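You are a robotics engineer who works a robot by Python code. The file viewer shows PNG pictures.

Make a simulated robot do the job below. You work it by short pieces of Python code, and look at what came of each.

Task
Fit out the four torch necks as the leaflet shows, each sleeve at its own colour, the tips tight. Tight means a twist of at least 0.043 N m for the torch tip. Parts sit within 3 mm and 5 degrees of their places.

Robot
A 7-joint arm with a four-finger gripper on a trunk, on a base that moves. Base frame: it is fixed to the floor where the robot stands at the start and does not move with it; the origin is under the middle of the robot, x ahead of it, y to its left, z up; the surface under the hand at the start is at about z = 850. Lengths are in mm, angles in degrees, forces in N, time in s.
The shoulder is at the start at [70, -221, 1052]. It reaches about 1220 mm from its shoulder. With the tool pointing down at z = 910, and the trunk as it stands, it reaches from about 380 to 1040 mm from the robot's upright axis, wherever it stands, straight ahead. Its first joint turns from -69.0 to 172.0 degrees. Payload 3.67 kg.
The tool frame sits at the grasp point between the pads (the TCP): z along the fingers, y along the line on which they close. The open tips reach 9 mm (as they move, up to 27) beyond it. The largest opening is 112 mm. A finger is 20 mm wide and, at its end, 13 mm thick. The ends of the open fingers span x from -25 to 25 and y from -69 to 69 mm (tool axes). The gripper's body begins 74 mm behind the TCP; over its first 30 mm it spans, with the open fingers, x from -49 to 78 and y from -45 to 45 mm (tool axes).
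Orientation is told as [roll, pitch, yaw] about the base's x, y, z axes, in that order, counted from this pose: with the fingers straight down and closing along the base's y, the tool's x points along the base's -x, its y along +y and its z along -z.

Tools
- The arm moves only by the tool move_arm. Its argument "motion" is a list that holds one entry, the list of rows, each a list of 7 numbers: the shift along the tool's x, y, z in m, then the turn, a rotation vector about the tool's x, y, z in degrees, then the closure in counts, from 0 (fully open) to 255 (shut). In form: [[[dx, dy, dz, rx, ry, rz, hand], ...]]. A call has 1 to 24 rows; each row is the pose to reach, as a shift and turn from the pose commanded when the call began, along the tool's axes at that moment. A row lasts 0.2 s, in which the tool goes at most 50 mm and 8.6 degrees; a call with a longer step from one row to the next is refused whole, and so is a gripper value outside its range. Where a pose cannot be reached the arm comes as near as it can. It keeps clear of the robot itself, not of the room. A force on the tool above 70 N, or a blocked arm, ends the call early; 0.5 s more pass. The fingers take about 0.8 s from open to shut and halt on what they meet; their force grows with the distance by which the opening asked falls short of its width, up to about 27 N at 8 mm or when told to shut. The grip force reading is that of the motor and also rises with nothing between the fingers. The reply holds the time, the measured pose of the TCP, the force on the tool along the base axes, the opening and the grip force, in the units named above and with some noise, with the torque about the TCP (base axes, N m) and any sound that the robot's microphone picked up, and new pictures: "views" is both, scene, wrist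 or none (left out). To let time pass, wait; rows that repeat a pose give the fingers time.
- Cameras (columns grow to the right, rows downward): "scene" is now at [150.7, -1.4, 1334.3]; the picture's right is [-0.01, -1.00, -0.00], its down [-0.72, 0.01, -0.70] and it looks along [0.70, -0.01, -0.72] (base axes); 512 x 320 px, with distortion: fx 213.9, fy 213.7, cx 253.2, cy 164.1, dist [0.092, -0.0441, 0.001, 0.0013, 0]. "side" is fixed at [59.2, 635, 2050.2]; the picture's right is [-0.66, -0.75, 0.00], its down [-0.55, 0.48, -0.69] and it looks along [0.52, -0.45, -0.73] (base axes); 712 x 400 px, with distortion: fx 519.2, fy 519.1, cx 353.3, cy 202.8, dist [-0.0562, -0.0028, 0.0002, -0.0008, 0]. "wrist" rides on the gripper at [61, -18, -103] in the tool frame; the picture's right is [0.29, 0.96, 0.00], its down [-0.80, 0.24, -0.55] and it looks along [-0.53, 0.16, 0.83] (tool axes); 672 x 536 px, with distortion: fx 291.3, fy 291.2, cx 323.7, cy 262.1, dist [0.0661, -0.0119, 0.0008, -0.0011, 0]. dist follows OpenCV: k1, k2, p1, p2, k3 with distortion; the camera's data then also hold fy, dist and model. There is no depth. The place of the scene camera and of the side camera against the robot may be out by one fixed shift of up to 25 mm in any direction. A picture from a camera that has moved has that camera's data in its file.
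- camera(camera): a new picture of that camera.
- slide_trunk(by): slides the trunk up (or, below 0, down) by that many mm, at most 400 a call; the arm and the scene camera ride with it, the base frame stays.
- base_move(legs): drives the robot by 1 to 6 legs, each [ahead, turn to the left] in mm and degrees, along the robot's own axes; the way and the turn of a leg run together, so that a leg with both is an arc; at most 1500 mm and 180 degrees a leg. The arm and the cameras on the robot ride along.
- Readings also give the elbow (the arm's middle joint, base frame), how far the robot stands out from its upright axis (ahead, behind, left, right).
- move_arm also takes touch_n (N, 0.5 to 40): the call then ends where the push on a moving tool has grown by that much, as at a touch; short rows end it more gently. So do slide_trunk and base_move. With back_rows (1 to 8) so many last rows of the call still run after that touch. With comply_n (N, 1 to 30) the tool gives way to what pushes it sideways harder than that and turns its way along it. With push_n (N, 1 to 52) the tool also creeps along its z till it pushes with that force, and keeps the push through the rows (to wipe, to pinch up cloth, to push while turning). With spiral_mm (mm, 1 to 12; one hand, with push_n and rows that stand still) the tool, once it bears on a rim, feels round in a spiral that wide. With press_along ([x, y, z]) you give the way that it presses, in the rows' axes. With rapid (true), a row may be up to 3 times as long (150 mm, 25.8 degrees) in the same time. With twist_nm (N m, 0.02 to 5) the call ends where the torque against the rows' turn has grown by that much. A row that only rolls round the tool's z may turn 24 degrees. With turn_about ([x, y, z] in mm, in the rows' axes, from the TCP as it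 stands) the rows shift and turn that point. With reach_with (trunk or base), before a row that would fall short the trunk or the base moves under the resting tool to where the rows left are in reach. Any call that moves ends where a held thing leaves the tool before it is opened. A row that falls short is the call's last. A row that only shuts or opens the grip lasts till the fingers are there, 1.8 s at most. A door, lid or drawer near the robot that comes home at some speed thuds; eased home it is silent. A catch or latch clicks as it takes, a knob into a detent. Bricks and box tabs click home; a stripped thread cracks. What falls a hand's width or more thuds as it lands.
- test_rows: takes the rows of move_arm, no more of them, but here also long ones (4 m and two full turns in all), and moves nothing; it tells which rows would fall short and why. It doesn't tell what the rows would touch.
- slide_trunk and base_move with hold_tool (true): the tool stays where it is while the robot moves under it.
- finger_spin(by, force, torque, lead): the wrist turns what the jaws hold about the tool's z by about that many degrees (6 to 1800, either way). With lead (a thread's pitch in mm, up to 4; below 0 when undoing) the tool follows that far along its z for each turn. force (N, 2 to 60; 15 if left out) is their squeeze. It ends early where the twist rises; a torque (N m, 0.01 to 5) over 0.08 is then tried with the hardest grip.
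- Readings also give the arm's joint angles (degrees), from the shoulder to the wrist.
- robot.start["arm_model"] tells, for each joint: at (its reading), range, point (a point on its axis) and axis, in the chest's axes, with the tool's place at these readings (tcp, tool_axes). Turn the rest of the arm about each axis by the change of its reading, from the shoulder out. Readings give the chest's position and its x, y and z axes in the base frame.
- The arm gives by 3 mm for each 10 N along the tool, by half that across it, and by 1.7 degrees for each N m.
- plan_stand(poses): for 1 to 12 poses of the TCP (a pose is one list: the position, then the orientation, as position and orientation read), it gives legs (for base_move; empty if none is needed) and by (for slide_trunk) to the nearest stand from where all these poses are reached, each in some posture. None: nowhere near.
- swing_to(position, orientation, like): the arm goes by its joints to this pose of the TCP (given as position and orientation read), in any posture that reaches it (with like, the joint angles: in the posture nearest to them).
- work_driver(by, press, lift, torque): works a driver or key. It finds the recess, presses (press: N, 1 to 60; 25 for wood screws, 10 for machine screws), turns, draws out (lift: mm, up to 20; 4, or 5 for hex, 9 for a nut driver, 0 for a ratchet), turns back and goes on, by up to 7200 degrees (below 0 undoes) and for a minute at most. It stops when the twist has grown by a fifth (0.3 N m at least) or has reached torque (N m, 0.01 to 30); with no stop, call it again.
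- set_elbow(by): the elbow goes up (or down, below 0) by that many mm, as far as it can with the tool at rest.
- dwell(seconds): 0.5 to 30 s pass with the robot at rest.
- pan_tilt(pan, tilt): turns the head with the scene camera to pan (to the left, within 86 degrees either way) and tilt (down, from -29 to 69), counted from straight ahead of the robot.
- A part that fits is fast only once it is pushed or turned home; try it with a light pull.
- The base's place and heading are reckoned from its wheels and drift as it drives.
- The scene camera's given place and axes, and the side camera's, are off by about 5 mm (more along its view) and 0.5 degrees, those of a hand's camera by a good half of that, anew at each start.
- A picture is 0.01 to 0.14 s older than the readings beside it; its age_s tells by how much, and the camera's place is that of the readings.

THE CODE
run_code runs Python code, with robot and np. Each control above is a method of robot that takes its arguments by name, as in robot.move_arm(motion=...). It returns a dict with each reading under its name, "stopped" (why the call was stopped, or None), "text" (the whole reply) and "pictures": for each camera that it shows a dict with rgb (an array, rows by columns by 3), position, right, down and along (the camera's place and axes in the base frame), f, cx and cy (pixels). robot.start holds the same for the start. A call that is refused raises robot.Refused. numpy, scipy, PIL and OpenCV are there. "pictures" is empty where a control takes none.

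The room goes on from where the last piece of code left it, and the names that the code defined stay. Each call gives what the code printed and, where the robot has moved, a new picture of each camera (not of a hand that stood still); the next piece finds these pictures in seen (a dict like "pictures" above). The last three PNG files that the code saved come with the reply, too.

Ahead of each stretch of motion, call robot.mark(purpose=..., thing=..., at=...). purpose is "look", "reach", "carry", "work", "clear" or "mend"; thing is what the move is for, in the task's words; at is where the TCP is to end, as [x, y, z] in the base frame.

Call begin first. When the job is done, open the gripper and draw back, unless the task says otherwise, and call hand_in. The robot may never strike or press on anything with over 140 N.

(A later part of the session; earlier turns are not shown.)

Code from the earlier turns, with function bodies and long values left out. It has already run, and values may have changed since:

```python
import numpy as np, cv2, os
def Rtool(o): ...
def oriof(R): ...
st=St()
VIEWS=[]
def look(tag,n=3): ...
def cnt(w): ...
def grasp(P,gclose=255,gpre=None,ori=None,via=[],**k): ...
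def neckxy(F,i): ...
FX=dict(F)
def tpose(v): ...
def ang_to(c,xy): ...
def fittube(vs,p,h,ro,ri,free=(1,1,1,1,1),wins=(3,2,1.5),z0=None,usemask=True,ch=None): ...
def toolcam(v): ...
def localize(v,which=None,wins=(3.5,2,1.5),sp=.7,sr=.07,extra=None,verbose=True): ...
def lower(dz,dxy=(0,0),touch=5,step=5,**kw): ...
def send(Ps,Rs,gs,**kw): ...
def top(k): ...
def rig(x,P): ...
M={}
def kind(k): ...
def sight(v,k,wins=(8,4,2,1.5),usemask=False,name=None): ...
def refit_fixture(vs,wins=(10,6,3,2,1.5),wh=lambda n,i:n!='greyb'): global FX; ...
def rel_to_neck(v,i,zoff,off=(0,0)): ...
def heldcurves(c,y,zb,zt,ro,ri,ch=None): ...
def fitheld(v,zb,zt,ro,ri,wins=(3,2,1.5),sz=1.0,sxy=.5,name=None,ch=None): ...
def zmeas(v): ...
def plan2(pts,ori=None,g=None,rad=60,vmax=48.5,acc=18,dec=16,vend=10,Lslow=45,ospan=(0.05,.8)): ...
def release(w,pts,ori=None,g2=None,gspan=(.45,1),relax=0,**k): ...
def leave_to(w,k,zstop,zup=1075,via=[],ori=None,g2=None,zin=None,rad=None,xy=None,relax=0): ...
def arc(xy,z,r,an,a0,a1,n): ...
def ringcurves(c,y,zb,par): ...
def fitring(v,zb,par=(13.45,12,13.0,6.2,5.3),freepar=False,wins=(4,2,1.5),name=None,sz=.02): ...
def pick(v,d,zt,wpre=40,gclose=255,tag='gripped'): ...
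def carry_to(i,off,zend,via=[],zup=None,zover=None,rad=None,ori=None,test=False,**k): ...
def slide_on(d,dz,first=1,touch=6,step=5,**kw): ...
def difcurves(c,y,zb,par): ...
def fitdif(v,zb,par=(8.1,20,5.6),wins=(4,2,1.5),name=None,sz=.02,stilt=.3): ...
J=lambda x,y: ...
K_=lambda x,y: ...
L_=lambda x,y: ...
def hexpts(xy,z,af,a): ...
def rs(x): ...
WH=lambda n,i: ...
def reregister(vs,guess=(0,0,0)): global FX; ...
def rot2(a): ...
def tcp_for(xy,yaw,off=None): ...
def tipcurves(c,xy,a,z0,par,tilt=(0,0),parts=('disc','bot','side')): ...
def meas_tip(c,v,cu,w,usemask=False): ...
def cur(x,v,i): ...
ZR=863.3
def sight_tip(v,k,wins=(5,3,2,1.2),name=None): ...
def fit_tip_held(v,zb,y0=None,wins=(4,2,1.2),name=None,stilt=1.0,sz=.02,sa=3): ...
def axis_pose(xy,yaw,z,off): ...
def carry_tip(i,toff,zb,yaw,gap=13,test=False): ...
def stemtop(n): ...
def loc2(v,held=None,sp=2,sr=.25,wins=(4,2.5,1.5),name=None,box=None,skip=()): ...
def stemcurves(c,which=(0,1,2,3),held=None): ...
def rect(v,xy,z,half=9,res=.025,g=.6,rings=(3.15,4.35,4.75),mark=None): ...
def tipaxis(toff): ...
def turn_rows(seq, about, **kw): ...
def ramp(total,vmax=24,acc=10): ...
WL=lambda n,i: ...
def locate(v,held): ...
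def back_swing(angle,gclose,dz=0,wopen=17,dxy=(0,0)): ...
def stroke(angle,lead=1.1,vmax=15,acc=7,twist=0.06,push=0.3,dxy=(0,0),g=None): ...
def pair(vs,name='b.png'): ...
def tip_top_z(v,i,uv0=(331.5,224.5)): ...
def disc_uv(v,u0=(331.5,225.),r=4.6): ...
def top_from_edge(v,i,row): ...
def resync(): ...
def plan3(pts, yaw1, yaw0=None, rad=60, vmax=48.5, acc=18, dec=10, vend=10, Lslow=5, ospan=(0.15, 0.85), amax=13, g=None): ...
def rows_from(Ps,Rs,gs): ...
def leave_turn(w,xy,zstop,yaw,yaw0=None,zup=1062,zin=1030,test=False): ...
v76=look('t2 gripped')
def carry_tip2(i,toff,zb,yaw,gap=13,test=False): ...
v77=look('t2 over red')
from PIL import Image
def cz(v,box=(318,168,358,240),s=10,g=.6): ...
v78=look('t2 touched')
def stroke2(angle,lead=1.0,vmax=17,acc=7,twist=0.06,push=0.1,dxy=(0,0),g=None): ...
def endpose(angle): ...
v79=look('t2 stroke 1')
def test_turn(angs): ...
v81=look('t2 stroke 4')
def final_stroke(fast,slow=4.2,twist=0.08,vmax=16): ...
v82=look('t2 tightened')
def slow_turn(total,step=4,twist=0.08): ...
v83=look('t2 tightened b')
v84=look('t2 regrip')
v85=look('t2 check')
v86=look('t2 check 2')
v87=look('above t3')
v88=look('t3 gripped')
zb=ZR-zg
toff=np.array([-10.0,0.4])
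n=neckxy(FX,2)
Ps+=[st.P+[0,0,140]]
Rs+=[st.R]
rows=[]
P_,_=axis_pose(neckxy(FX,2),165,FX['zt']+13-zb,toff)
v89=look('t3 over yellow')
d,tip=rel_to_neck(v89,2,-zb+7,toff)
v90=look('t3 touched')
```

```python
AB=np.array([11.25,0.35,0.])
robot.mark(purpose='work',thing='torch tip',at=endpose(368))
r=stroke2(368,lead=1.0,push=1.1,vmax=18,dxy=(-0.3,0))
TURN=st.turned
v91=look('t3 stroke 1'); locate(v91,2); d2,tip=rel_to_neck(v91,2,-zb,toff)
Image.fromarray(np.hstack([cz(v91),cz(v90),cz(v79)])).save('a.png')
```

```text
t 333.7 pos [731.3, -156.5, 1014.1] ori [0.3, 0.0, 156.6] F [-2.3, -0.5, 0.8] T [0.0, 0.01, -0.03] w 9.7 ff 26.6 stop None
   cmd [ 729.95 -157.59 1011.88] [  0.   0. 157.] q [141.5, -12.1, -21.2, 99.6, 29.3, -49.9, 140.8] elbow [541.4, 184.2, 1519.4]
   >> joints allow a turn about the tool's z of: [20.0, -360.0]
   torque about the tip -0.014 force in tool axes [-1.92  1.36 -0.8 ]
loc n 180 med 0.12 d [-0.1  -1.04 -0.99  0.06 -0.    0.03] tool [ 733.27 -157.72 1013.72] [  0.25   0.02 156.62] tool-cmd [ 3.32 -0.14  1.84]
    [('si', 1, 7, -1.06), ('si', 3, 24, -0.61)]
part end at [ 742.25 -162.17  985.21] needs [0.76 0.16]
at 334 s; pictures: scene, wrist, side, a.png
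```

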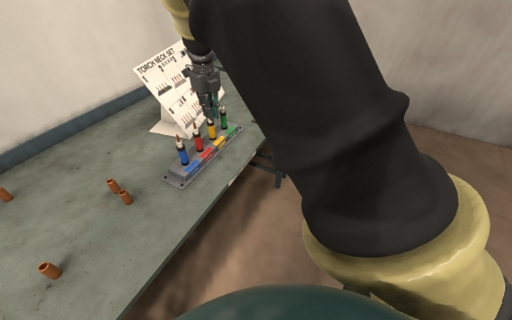

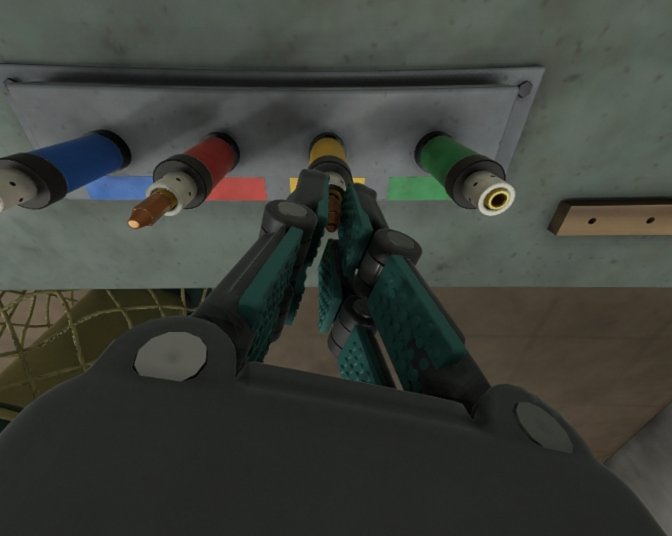

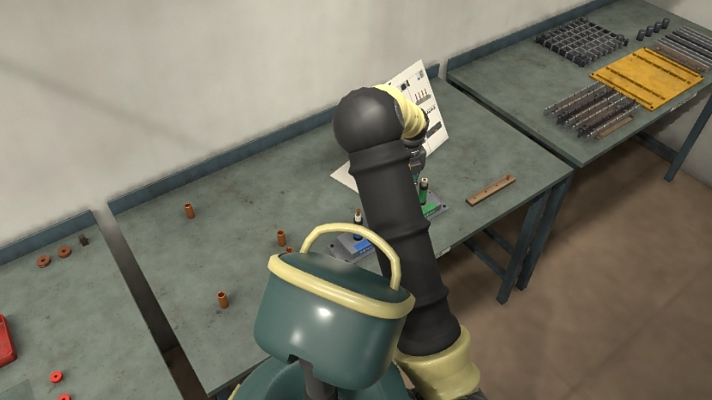

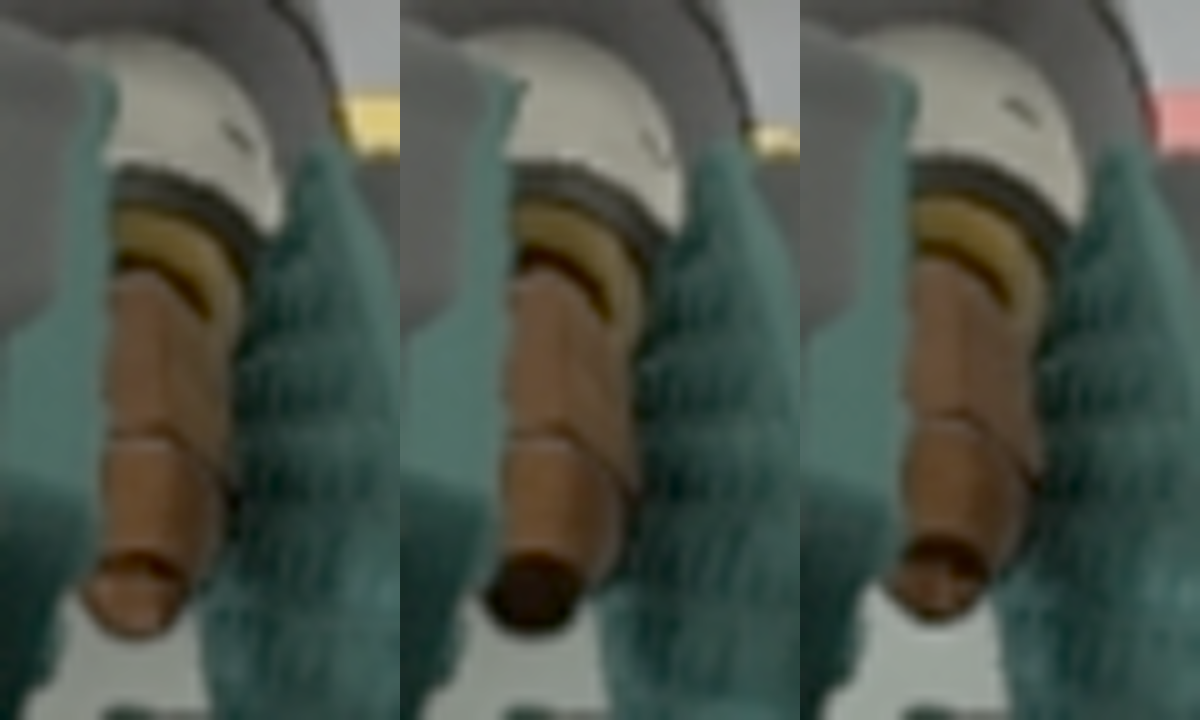

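```python
robot.mark(purpose='work',thing='torch tip',at=endpose(0))
for k in range(2):
    r=back_swing(360,255,dz=-1.9 if k==0 else -1.1)
    if r['stopped']: break
    r=stroke2(360,lead=1.0,push=0.1,vmax=18); TURN+=st.turned
    if r['stopped']: break
v92=look('t3 stroke 3'); locate(v92,2); d2,tip=rel_to_neck(v92,2,-zb,toff); print(TURN)
Image.fromarray(np.hstack([cz(v92),cz(v91),cz(v81)])).save('a.png')
```

```text
t 338.2 pos [733.0, -157.0, 1015.4] ori [0.1, 0.2, 157.0] F [0.8, -0.3, -0.3] T [0.02, -0.04, 0.0] w 9.7 ff 26.9 stop None
   cmd [ 729.95 -157.59 1013.78] [  0.   0. 157.] q [131.3, 44.1, 42.0, 99.6, -63.5, -70.8, -151.1] elbow [270.3, -169.5, 1377.5]
   >> mean force: [0.59, 0.41, 0.05]
   >> joints allow a turn about the tool's z of: [360.0, -20.0]
   torque about the tip -0.001 force in tool axes [ 0.85 -0.04  0.3 ]
t 343.1 pos [731.0, -157.5, 1013.6] ori [0.0, -0.1, 156.7] F [2.2, -0.5, -0.6] T [0.02, -0.05, 0.0] w 9.7 ff 26.7 stop None
   cmd [ 729.95 -157.59 1012.68] [  0.   0. 157.] q [141.5, -11.7, -21.0, 99.5, 29.0, -49.8, 140.8] elbow [538.1, 177.0, 1520.9]
   >> joints allow a turn about the tool's z of: [20.0, -360.0]
   torque about the tip -0.005 force in tool axes [ 2.22 -0.4   0.6 ]
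t 347.9 pos [730.2, -157.2, 1014.9] ori [0.0, 0.1, 156.8] F [-0.8, -0.1, 0.3] T [-0.03, 0.06, -0.04] w 9.7 ff 26.4 stop None
   cmd [ 729.95 -157.59 1013.78] [  0.   0. 157.] q [130.8, 44.6, 42.9, 99.6, -63.9, -71.5, -150.6] elbow [269.1, -171.9, 1372.1]
   >> mean force: [-0.28, 0.21, -0.38]
   >> joints allow a turn about the tool's z of: [360.0, -20.0]
   torque about the tip -0.035 force in tool axes [-0.7  0.4 -0.3]
t 352.8 pos [732.3, -157.9, 1012.7] ori [0.0, 0.2, 156.8] F [-2.1, -1.5, 0.7] T [-0.06, 0.01, -0.05] w 9.7 ff 26.8 stop None
   cmd [ 729.95 -157.59 1012.68] [  0.   0. 157.] q [141.8, -10.9, -20.1, 99.7, 27.8, -49.1, 141.5] elbow [533.1, 175.8, 1523.0]
   >> joints allow a turn about the tool's z of: [20.0, -360.0]
   torque about the tip -0.025 force in tool axes [-1.35  2.2  -0.7 ]
loc n 175 med 0.11 d [ 0.9  -1.03 -0.92 -0.04 -0.02  0.13] tool [ 733.02 -157.71 1013.75] [  0.     0.25 157.04] tool-cmd [ 3.07 -0.13  1.08]
    [('si', 1, 6, -0.69), ('si', 3, 24, -0.59)]
part end at [ 742.18 -162.03  985.29] needs [0.83 0.02]
1088.0000000000002
at 353 s; pictures: scene, wrist, side, a.png
```

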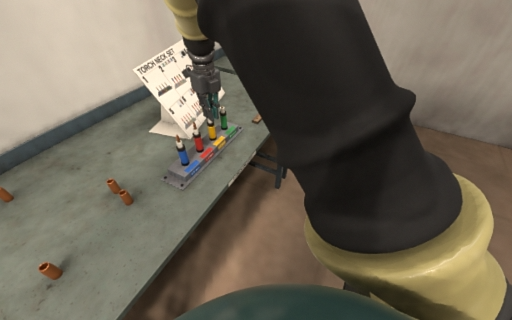

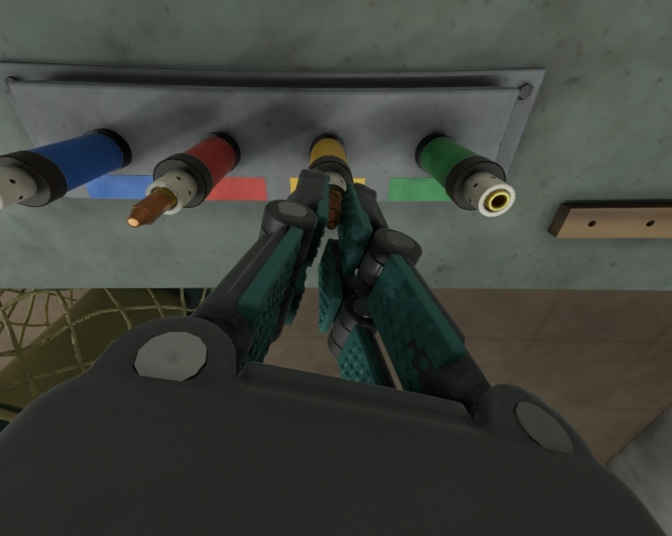

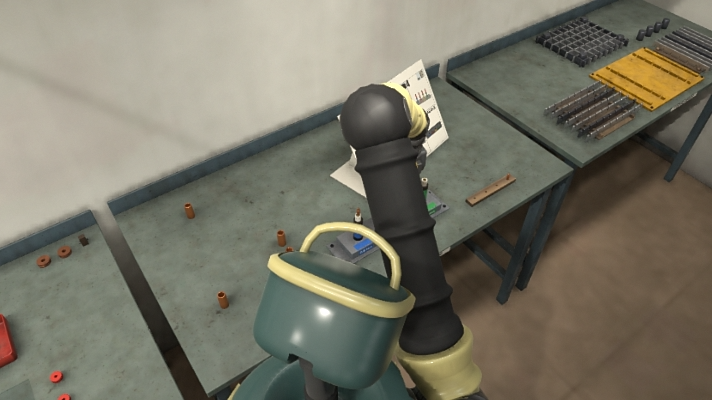

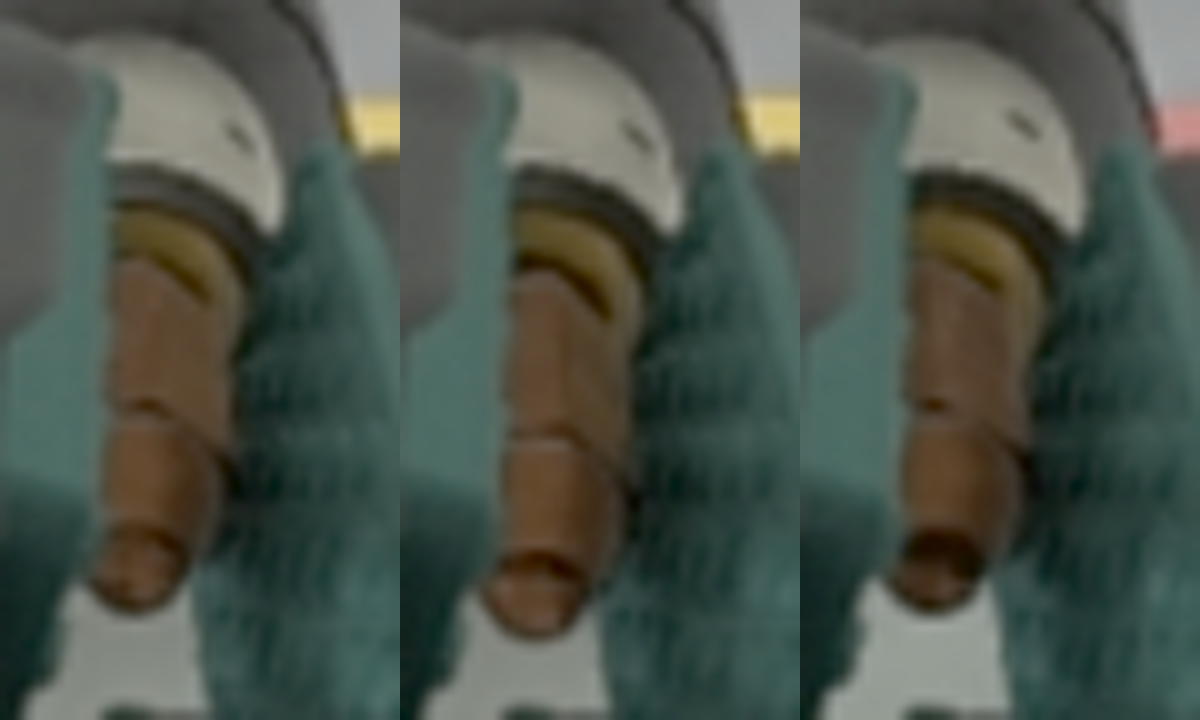

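```python
robot.mark(purpose='work',thing='torch tip',at=endpose(5))
r=back_swing(366,255,dz=-1.1)
assert not r['stopped']
r=final_stroke(345,slow=6,twist=0.06,vmax=21); TURN+=st.turned; print(TURN)
if r['stopped']: resync()
v93=look('t3 seated'); locate(v93,2); d2,tip=rel_to_neck(v93,2,-zb,toff)
Image.fromarray(np.hstack([cz(v93),cz(v92),cz(v83)])).save('a.png')
```

```text
t 357.8 pos [731.0, -157.3, 1014.9] ori [0.0, 0.1, 162.8] F [0.5, 1.1, 3.2] T [-0.03, -0.01, 0.0] w 9.7 ff 26.4 stop None
   cmd [ 729.51 -158.68 1013.78] [  0.   0. 163.] q [130.0, 45.1, 44.1, 99.4, -64.6, -72.2, -156.6] elbow [270.1, -174.3, 1369.2]
   >> mean force: [-0.37, 0.25, 0.52]
   >> joints allow a turn about the tool's z of: [360.0, -20.0]
   torque about the tip -0.014 force in tool axes [ 0.16 -1.2  -3.2 ]
turned 364.6
t 363.5 pos [731.4, -157.9, 1013.5] ori [0.0, 0.2, 158.4] F [-0.3, 0.9, 0.6] T [0.04, 0.01, 0.0] w 9.0 ff 26.2 stop stopped in row 23: the torque grew by the amount asked; the commanded pose is now the measured one
   cmd [ 729.84 -157.84 1012.65] [  0.    0.  158.4] q [142.1, -10.1, -19.3, 99.6, 26.4, -48.8, 141.0] elbow [528.9, 168.1, 1524.1]
   >> joints allow a turn about the tool's z of: [30.0, -360.0]
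   >> stopped in row 23: the torque grew by the amount asked; the commanded pose is now the measured one
   torque about the tip -0.008 force in tool axes [-0.61 -0.73 -0.6 ]
1452.5999953281948
loc n 176 med 0.11 d [ 1.31 -1.49 -0.49  0.04 -0.01 -0.11] tool [ 733.45 -158.03 1014.37] [  0.08   0.24 158.51] tool-cmd [ 2.05 -0.13  0.87]
    [('si', 1, 7, -0.1), ('si', 3, 24, -0.6)]
part end at [ 742.7  -162.15  985.9 ] needs [0.31 0.14]
at 363 s; pictures: scene, wrist, side, a.png
```

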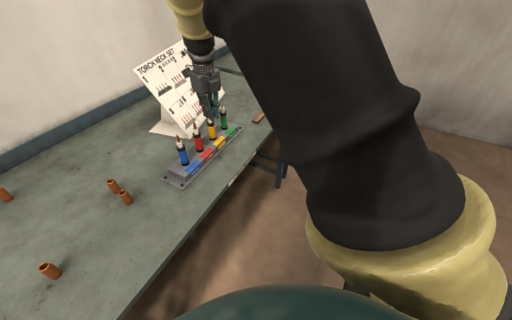

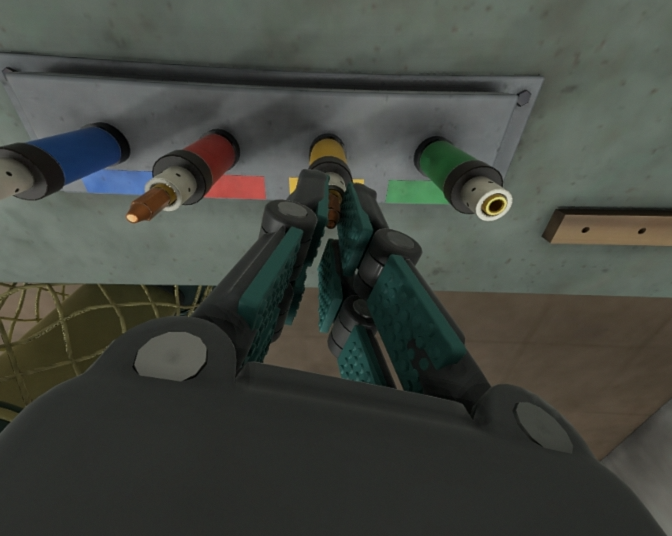

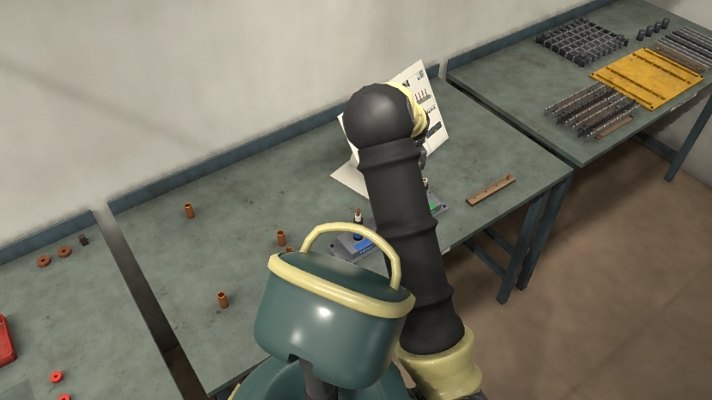

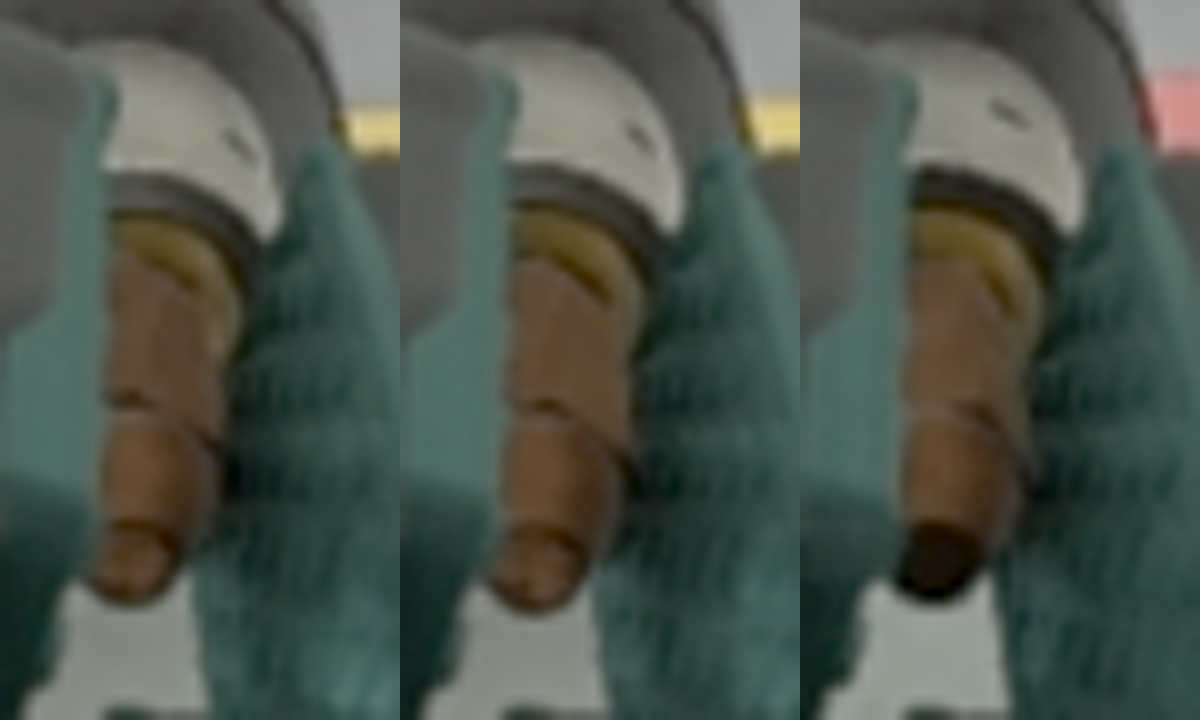

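```python
robot.mark(purpose='work',thing='torch tip',at=endpose(3))
r=slow_turn(15,step=3,twist=0.07); print(st.turned)
if r['stopped']: resync()
v94=look('t3 tight')
Image.fromarray(np.hstack([cz(v93),cz(v94)])).save('a.png')
```

```text
turned 1.5
t 364.2 pos [731.5, -157.6, 1013.5] ori [0.0, 0.2, 156.9] F [-0.3, 1.6, 1.3] T [0.01, 0.03, -0.06] w 9.0 ff 27.1 stop stopped in row 2: the torque grew by the amount asked; the commanded pose is now the measured one
   cmd [ 731.52 -157.63 1013.48] [ -0.01   0.2  156.9 ] q [142.0, -10.4, -19.6, 99.6, 27.0, -49.0, 142.1] elbow [528.1, 172.9, 1525.6]
   >> joints allow a turn about the tool's z of: [20.0, -360.0]
   >> stopped in row 2: the torque grew by the amount asked; the commanded pose is now the measured one
   torque about the tip -0.075 force in tool axes [-0.9  -1.35 -1.3 ]
1.4999908614866917
at 364 s; pictures: scene, wrist, side, a.png
```

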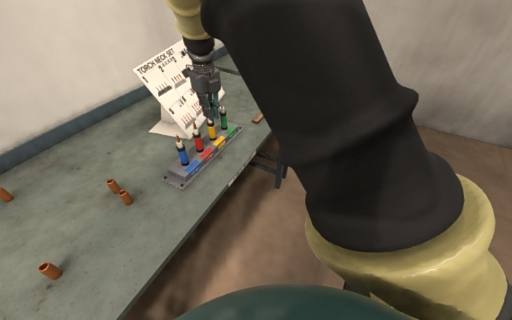

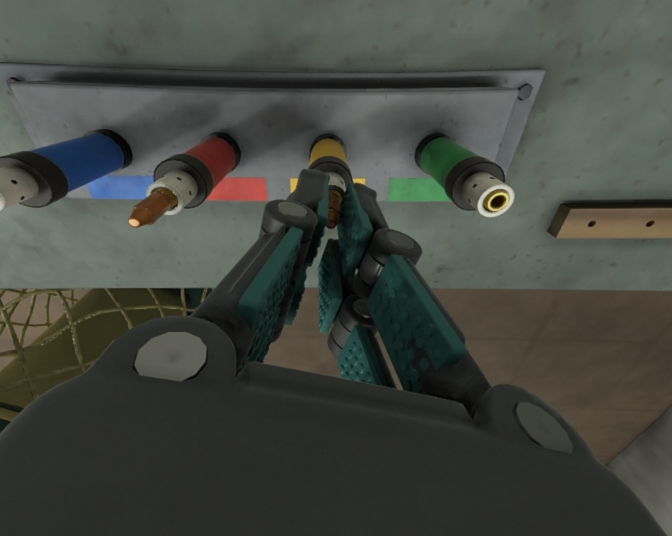

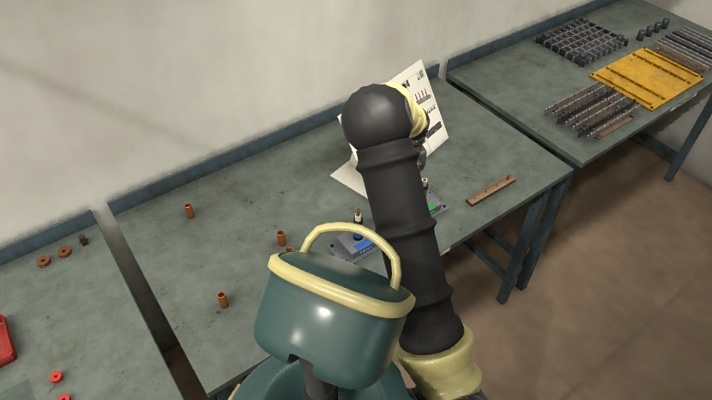

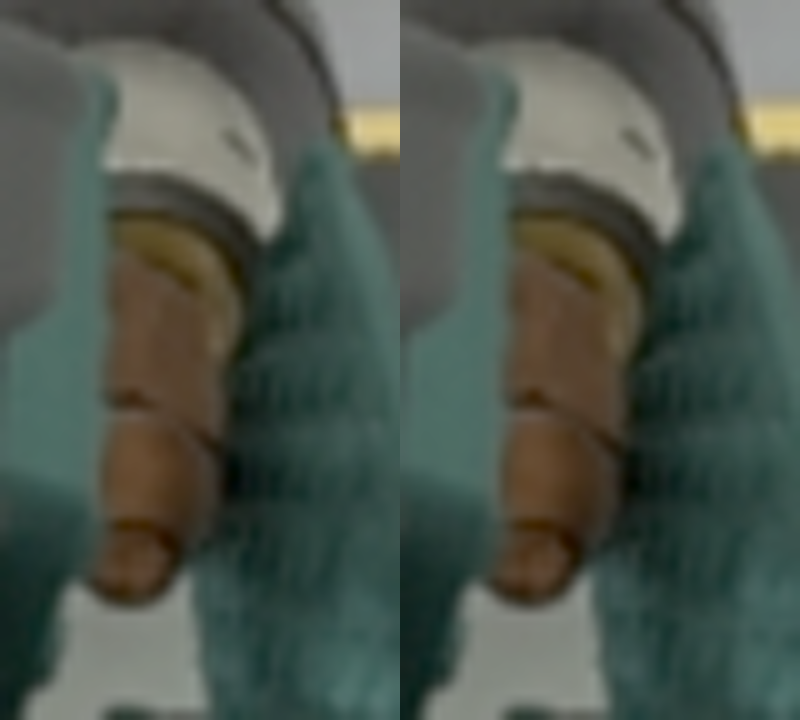

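```python
va=look('t3 before plain turn',n=12)
robot.mark(purpose='work',thing='torch tip',at=endpose(12))
r=turn_rows([(a,a/360,255) for a in (3,6,9,12)],AB)
vb=look('t3 after plain turn',n=12)
def cz2(v,box=(326,192,346,222),s=28,lo=None):
    im=v['rgb'][box[1]:box[3],box[0]:box[2]].astype(np.float32); im=cv2.resize(im,None,fx=s,fy=s,interpolation=cv2.INTER_CUBIC)
    return np.clip((im/90)**0.9*255,0,255).astype(np.uint8)
ims=[cz2(va),cz2(vb)]
for im in ims:
    for xx in range(0,im.shape[1],56): im[::8,xx]=(255,255,0)
Image.fromarray(np.hstack(ims)).save('a.png')
```

```text
t 365.4 pos [733.5, -156.0, 1013.7] ori [-0.2, 0.3, 145.4] F [0.0, 1.3, 0.5] T [-0.03, 0.02, 0.08] w 9.5 ff 26.9 stop None
   cmd [ 732.71 -155.58 1013.47] [ -0.04   0.2  144.9 ] q [141.3, -12.7, -21.8, 99.7, 30.9, -50.1, 150.9] elbow [542.3, 183.6, 1517.7]
   >> joints allow a turn about the tool's z of: [10.0, -360.0]
   torque about the tip 0.068 force in tool axes [-0.75 -1.06 -0.5 ]
code133:8: RuntimeWarning: invalid value encountered in power
  return np.clip((im/90)**0.9*255,0,255).astype(np.uint8)
code133:8: RuntimeWarning: invalid value encountered in cast
  return np.clip((im/90)**0.9*255,0,255).astype(np.uint8)
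at 365 s; pictures: scene, wrist, side, a.png
```

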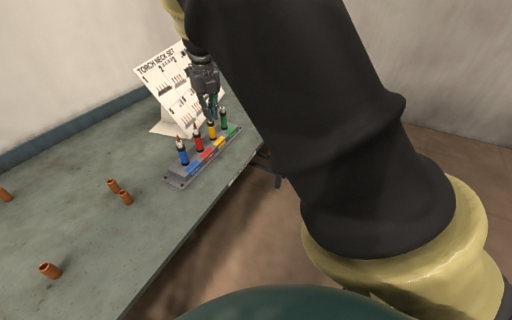

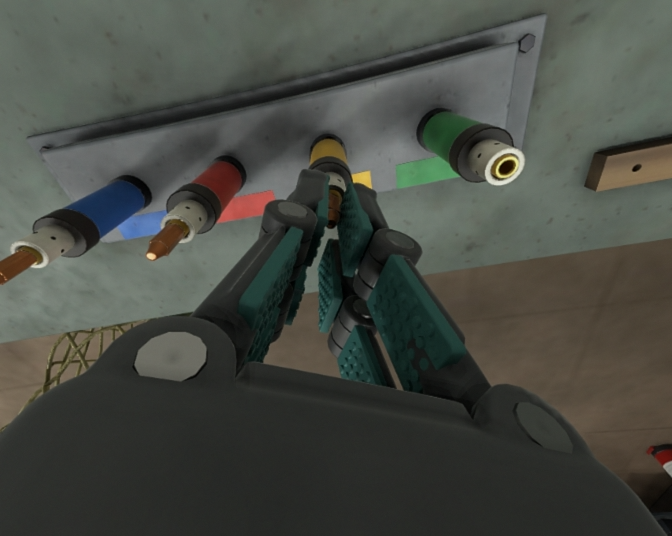

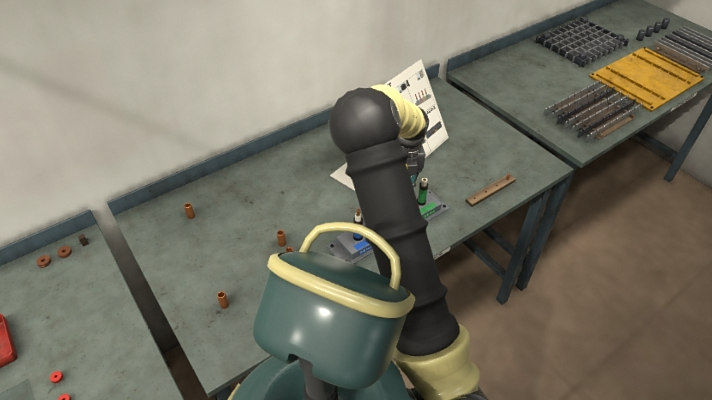

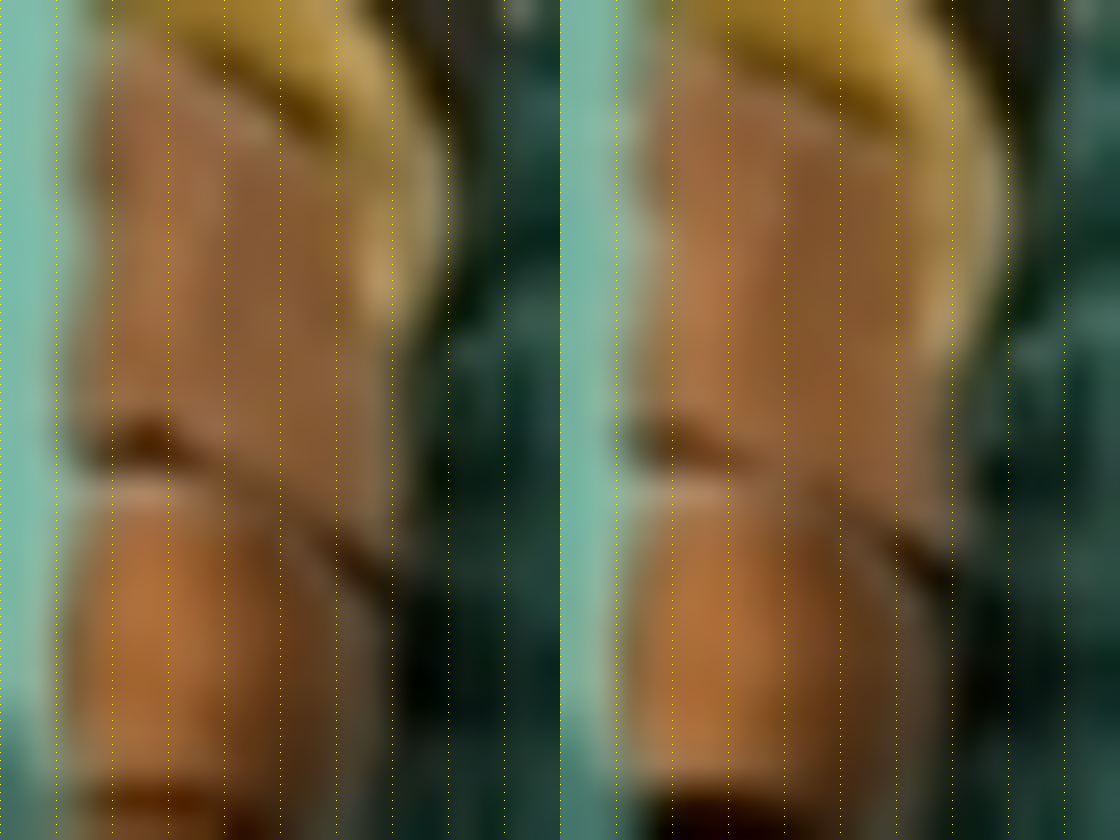

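```python
def cz3(v,box=(326,198,346,214),s=16):
    im=v['rgb'][box[1]:box[3],box[0]:box[2]].astype(np.float32); im=cv2.resize(im,None,fx=s,fy=s,interpolation=cv2.INTER_CUBIC)
    im=np.clip(im/np.percentile(im[:,60:220,0],95)*200,0,255).astype(np.uint8)
    for xx in range(0,im.shape[1],32): im[::8,xx]=(255,255,0)
    im=np.ascontiguousarray(im); cv2.putText(im,'%.1f'%v['ori'][2],(200,20),0,.6,(255,255,255),2); return im
rowsv=[[VIEWS[72],VIEWS[73],VIEWS[74],VIEWS[75],VIEWS[76]],[v82,v83,v84,v85,v86],[v92,v93,v94,va,vb]]
Image.fromarray(np.vstack([np.hstack([cz3(v) for v in rv]) for rv in rowsv])).save('a.png')
```

```text
at 365 s; pictures: a.png
```

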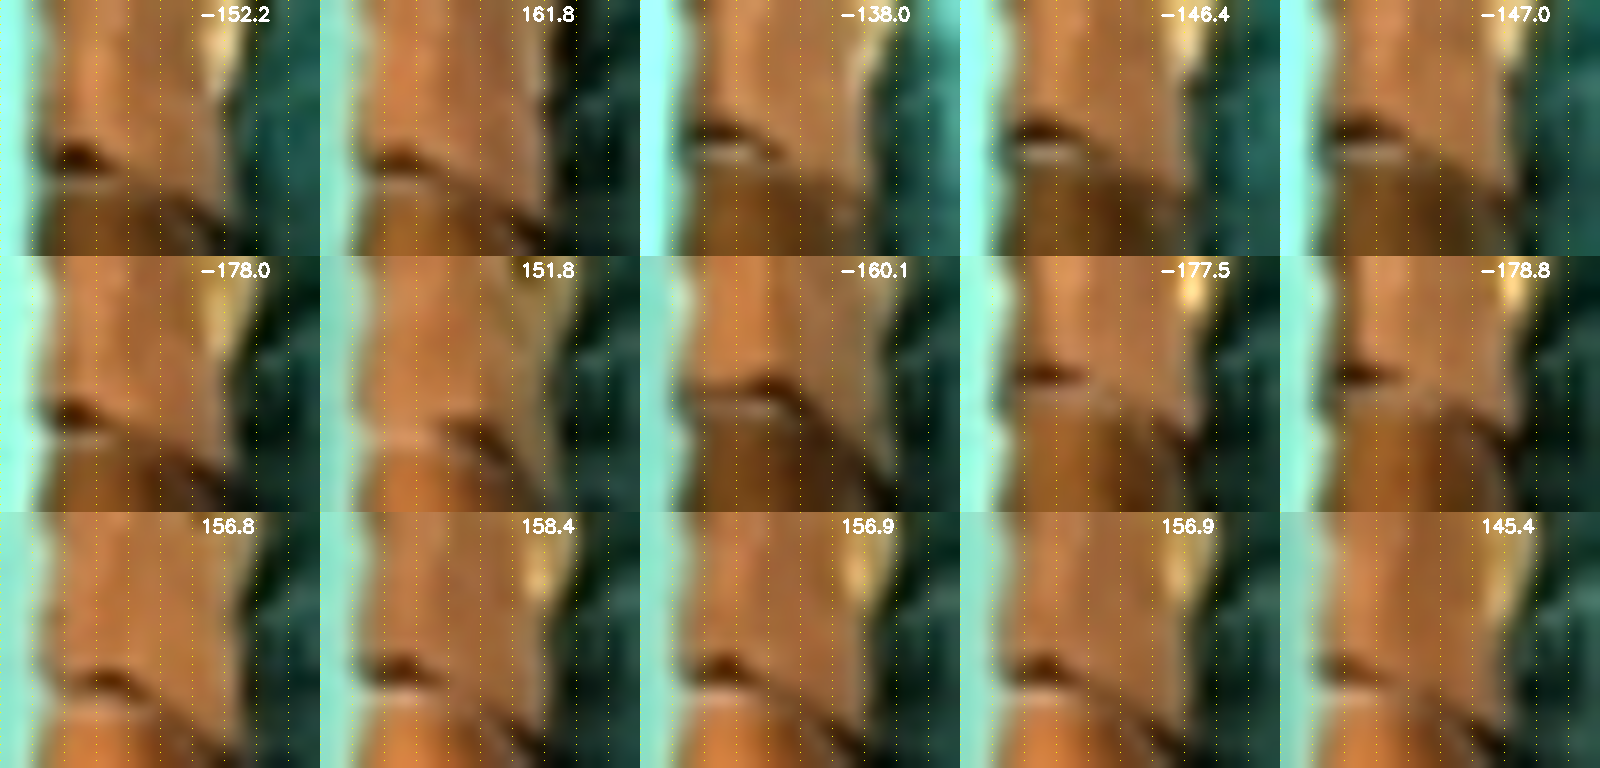

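```python
def leave_turn2(w,xy,zstop,yaw,yaw0=None,zup=1062,zin=1030,test=False,amax=17,via=[],rad=None,ospan=(.17,.9)):
    g=cnt(w)
    Ps,Rs,gs=plan3([(st.P[0],st.P[1],zup)]+via+[(xy[0],xy[1],zin),(xy[0],xy[1],zstop)],yaw,yaw0,rad=rad or [18]+[120]*len(via)+[70],acc=12,ospan=ospan,g=g,amax=amax)
    Ps=[st.P.copy()]+Ps; Rs=[st.R]+Rs; gs=[g]+gs
    if test: print(np.c_[np.array(Ps),[oriof(R)[2] for R in Rs]]); print(robot.test_rows(motion=[rows_from(Ps,Rs,gs)])['text']); return
    assert len(Ps)<=24,len(Ps)
    return send(Ps,Rs,gs,rapid=True)
sight_tip(v87,'t4',wins=(7,4,2,1.2))
xy=tcp_for(M['t4'],-6.3)-np.array([0.5,-0.5])
leave_turn2(24,xy,940,-6.3,yaw0=oriof(st.R)[2]-360,test=True)
```

```text
t4 [ 630.68 -546.78   23.41] moved [0.7  0.89] med 0.18668229184191484 needs [ -6.63 -48.  ]
[[ 732.71 -155.58 1013.47  144.9 ]
 [ 732.71 -155.58 1020.26  144.9 ]
 [ 732.71 -155.58 1032.54  144.9 ]
 [ 732.55 -156.24 1050.25  144.9 ]
 [ 728.41 -173.99 1060.5   148.61]
 [ 721.91 -201.87 1058.22  158.63]
 [ 714.52 -233.54 1055.64  170.39]
 [ 707.1  -265.36 1053.04 -176.4 ]
 [ 699.68 -297.18 1050.44 -162.  ]
 [ 692.26 -329.   1047.85 -146.71]
 [ 684.83 -360.82 1045.25 -130.8 ]
 [ 677.41 -392.64 1042.65 -114.54]
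 [ 669.99 -424.47 1040.06  -98.22]
 [ 662.57 -456.29 1037.46  -82.11]
 [ 655.15 -488.08 1034.55  -66.49]
 [ 648.36 -517.2  1024.8   -51.64]
 [ 643.88 -536.4  1006.32  -37.84]
 [ 641.88 -544.96  985.49  -25.36]
 [ 641.3  -547.47  967.55  -14.48]
 [ 641.25 -547.7   953.97   -6.3 ]
 [ 641.25 -547.7   944.96   -6.3 ]
 [ 641.25 -547.7   940.     -6.3 ]]
every row is in reach
at 365 s; pictures: scene, wrist, side
```

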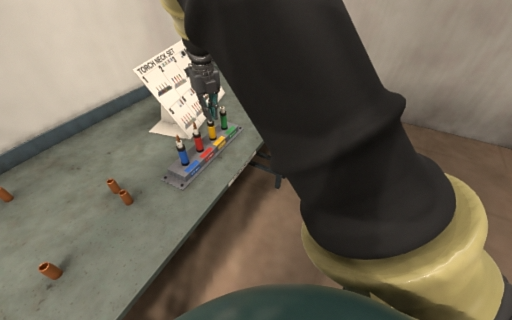

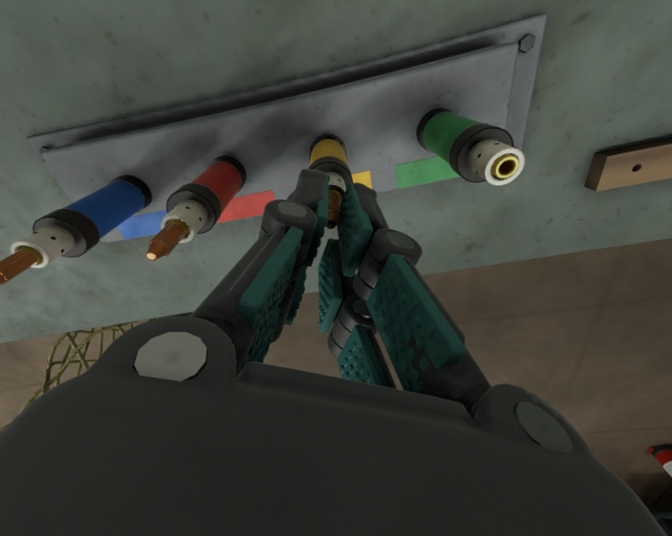

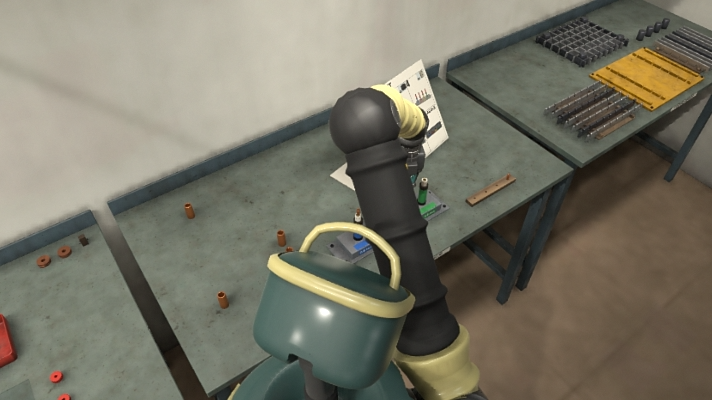

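```python
robot.mark(purpose='reach',thing='torch tip',at=[float(xy[0]),float(xy[1]),940.])
r=leave_turn2(24,xy,940,-6.3,yaw0=oriof(st.R)[2]-360)
print(r['chest axes'])
v95=look('above t4'); d=sight_tip(v95,'t4',wins=(7,4,2,1.2),name='a.png')
```

```text
t 371.1 pos [642.2, -549.1, 941.7] ori [0.1, 0.0, -6.2] F [0.2, 0.0, 0.3] T [0.0, -0.02, 0.04] w 23.3 ff 0.0 stop None
   cmd [ 641.25 -547.7   940.  ] [ 0.   0.  -6.3] q [116.5, 36.8, 12.8, 46.5, -29.3, -69.9, -44.1] elbow [363.9, -179.1, 1297.6]
   >> joints allow a turn about the tool's z of: [240.0, -130.0]
[[0.8406, -0.5416, -0.0002], [0.5416, 0.8406, 0.0008], [-0.0003, -0.0008, 1.0]]
t4 [ 629.31 -545.88   39.58] moved [-1.37  0.9 ] med 0.2413161005952325 needs [-1.56  0.73]
at 371 s; pictures: scene, wrist, side, a.png
```

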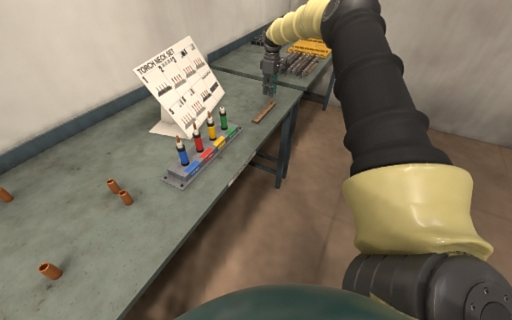

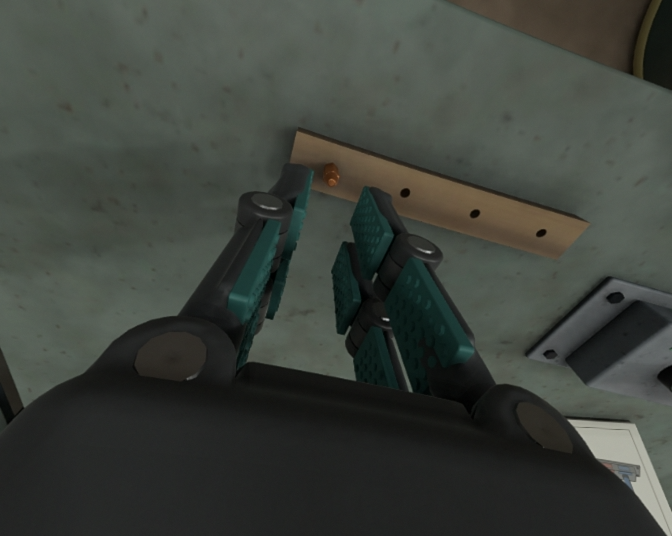

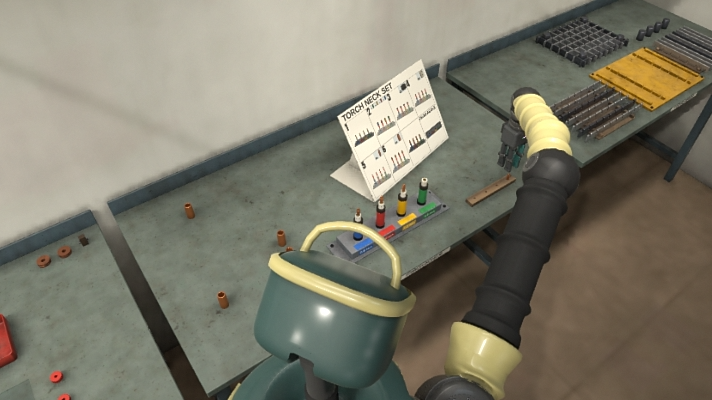

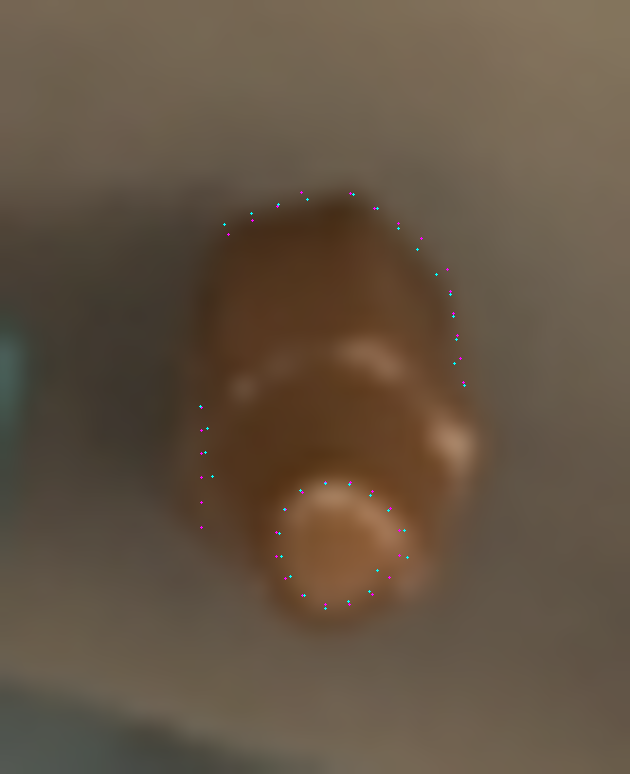

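```python
d=np.array([-1.4,0.9])
P=[st.P[0]+d[0],st.P[1]+d[1],st.P[2]+(892.2-zmeas(v95))]
robot.mark(purpose='reach',thing='torch tip',at=[float(x) for x in P])
r=grasp(P,255,cnt(18),ori=[0,0,-6.3])
v96=look('t4 gripped'); zg=zmeas(v96); print('zg',zg, tpose(v96)[0], oriof(tpose(v96)[1]))
y=fit_tip_held(v96,ZR-zg); toff=y[:2]; zb=ZR-zg; print(toff,zb)
Image.fromarray(np.hstack([cz(v96),cz(v88),cz(v76),cz(VIEWS[61])])).save('b.png')
```

```text
t 372.8 pos [640.9, -547.3, 891.7] ori [0.2, 0.1, -6.2] F [-0.7, -0.7, 0.5] T [-0.04, -0.01, 0.01] w 9.7 ff 26.6 stop None
   cmd [ 639.85 -546.8   891.17] [ 0.   0.  -6.3] q [113.4, 37.0, 13.0, 47.1, -28.7, -66.5, -44.3] elbow [368.1, -186.3, 1274.1]
   >> mean force: [-0.2, -0.43, 0.39]
   >> joints allow a turn about the tool's z of: [240.0, -130.0]
zg 891.7263424646155 [ 640.7  -547.79  891.75] [ 0.11  0.09 -6.15]
tip base [-10.51   0.41] angle 30.2 lean [-0.07  1.13] dz -0.0 n 16 med 0.24
[-10.51   0.41] -28.426342464615573
at 373 s; pictures: scene, wrist, side, b.png
```

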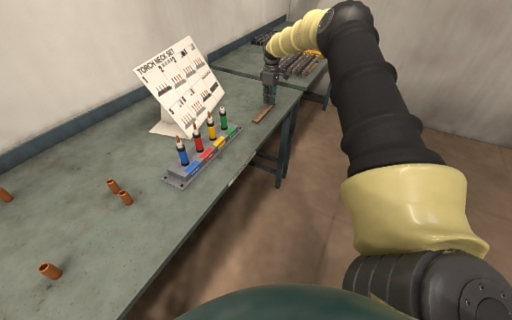

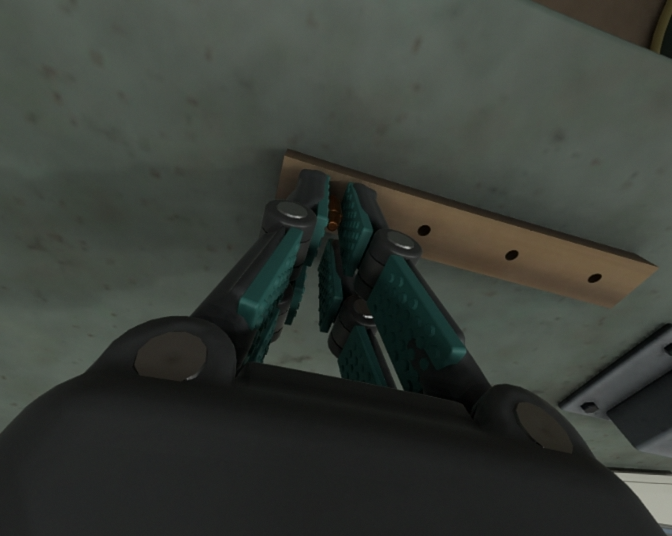

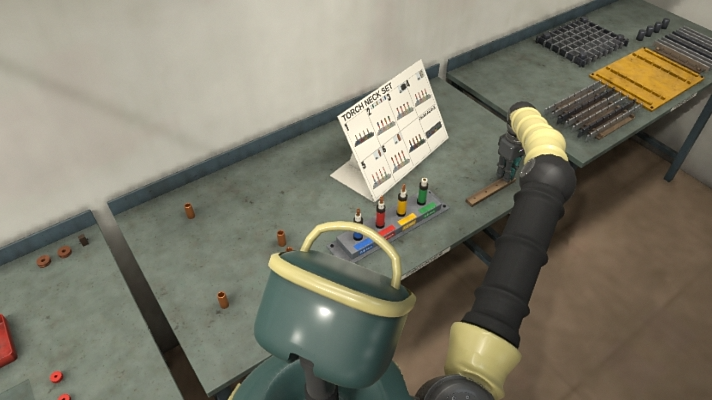

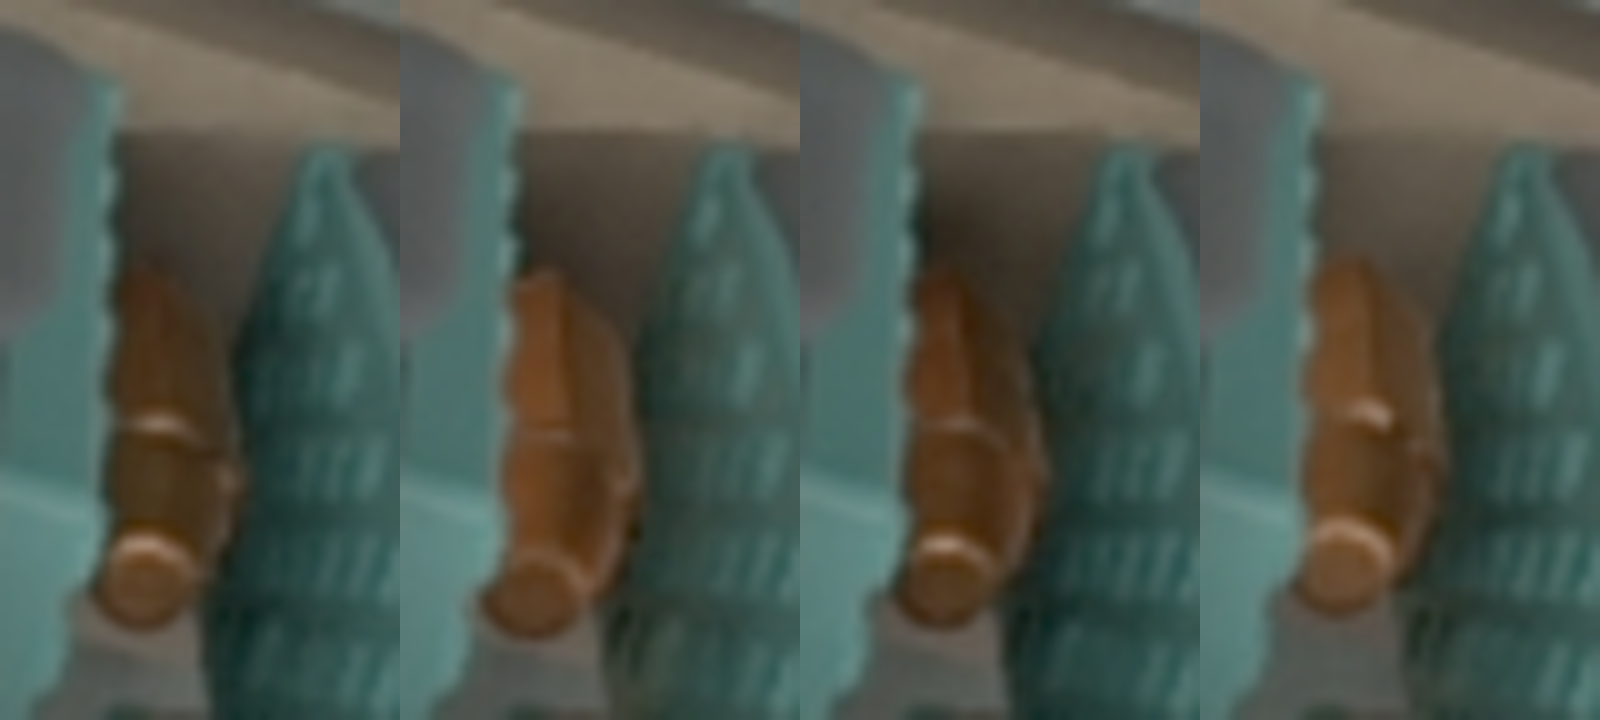

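```python
toff=np.array([-10.85,0.3]); OFFCMD=np.array([3.0,-1.0,0])
P_,_=axis_pose(neckxy(FX,3),158,FX['zt']+13-zb,toff)
robot.mark(purpose='carry',thing='torch tip',at=[float(x) for x in P_])
r=carry_tip2(3,toff,zb,158)
v97=look('t4 over green')
locate(v97,3)
d,tip=rel_to_neck(v97,3,-zb+7,toff)
Image.fromarray(np.hstack([cz(v97),cz(v77),rect(v97,neckxy(FX,3),FX['zt'])])).save('a.png')
```

```text
t 377.1 pos [720.7, -235.2, 1027.1] ori [0.0, -0.1, 157.9] F [-0.2, 0.0, -0.6] T [0.0, 0.01, 0.0] w 9.7 ff 26.7 stop None
   cmd [ 721.11 -235.98 1025.11] [  0.   0. 158.] q [133.9, 43.3, 34.9, 91.8, -58.4, -70.4, -163.0] elbow [264.5, -162.5, 1388.5]
   >> joints allow a turn about the tool's z of: [360.0, -10.0]
loc n 143 med 0.11 d [ 0.97  1.99 -0.85 -0.89 -0.17 -0.08] tool [ 721.23 -235.76 1027.57] [ -0.02   0.81 158.12] tool-cmd [0.12 0.21 2.46]
    [('si', 1, 7, -0.4), ('si', 2, 9, 0.22)]
part end at [ 731.65 -240.26  992.3 ] needs [ 2.4  -1.06]
at 377 s; pictures: scene, wrist, side, a.png
```

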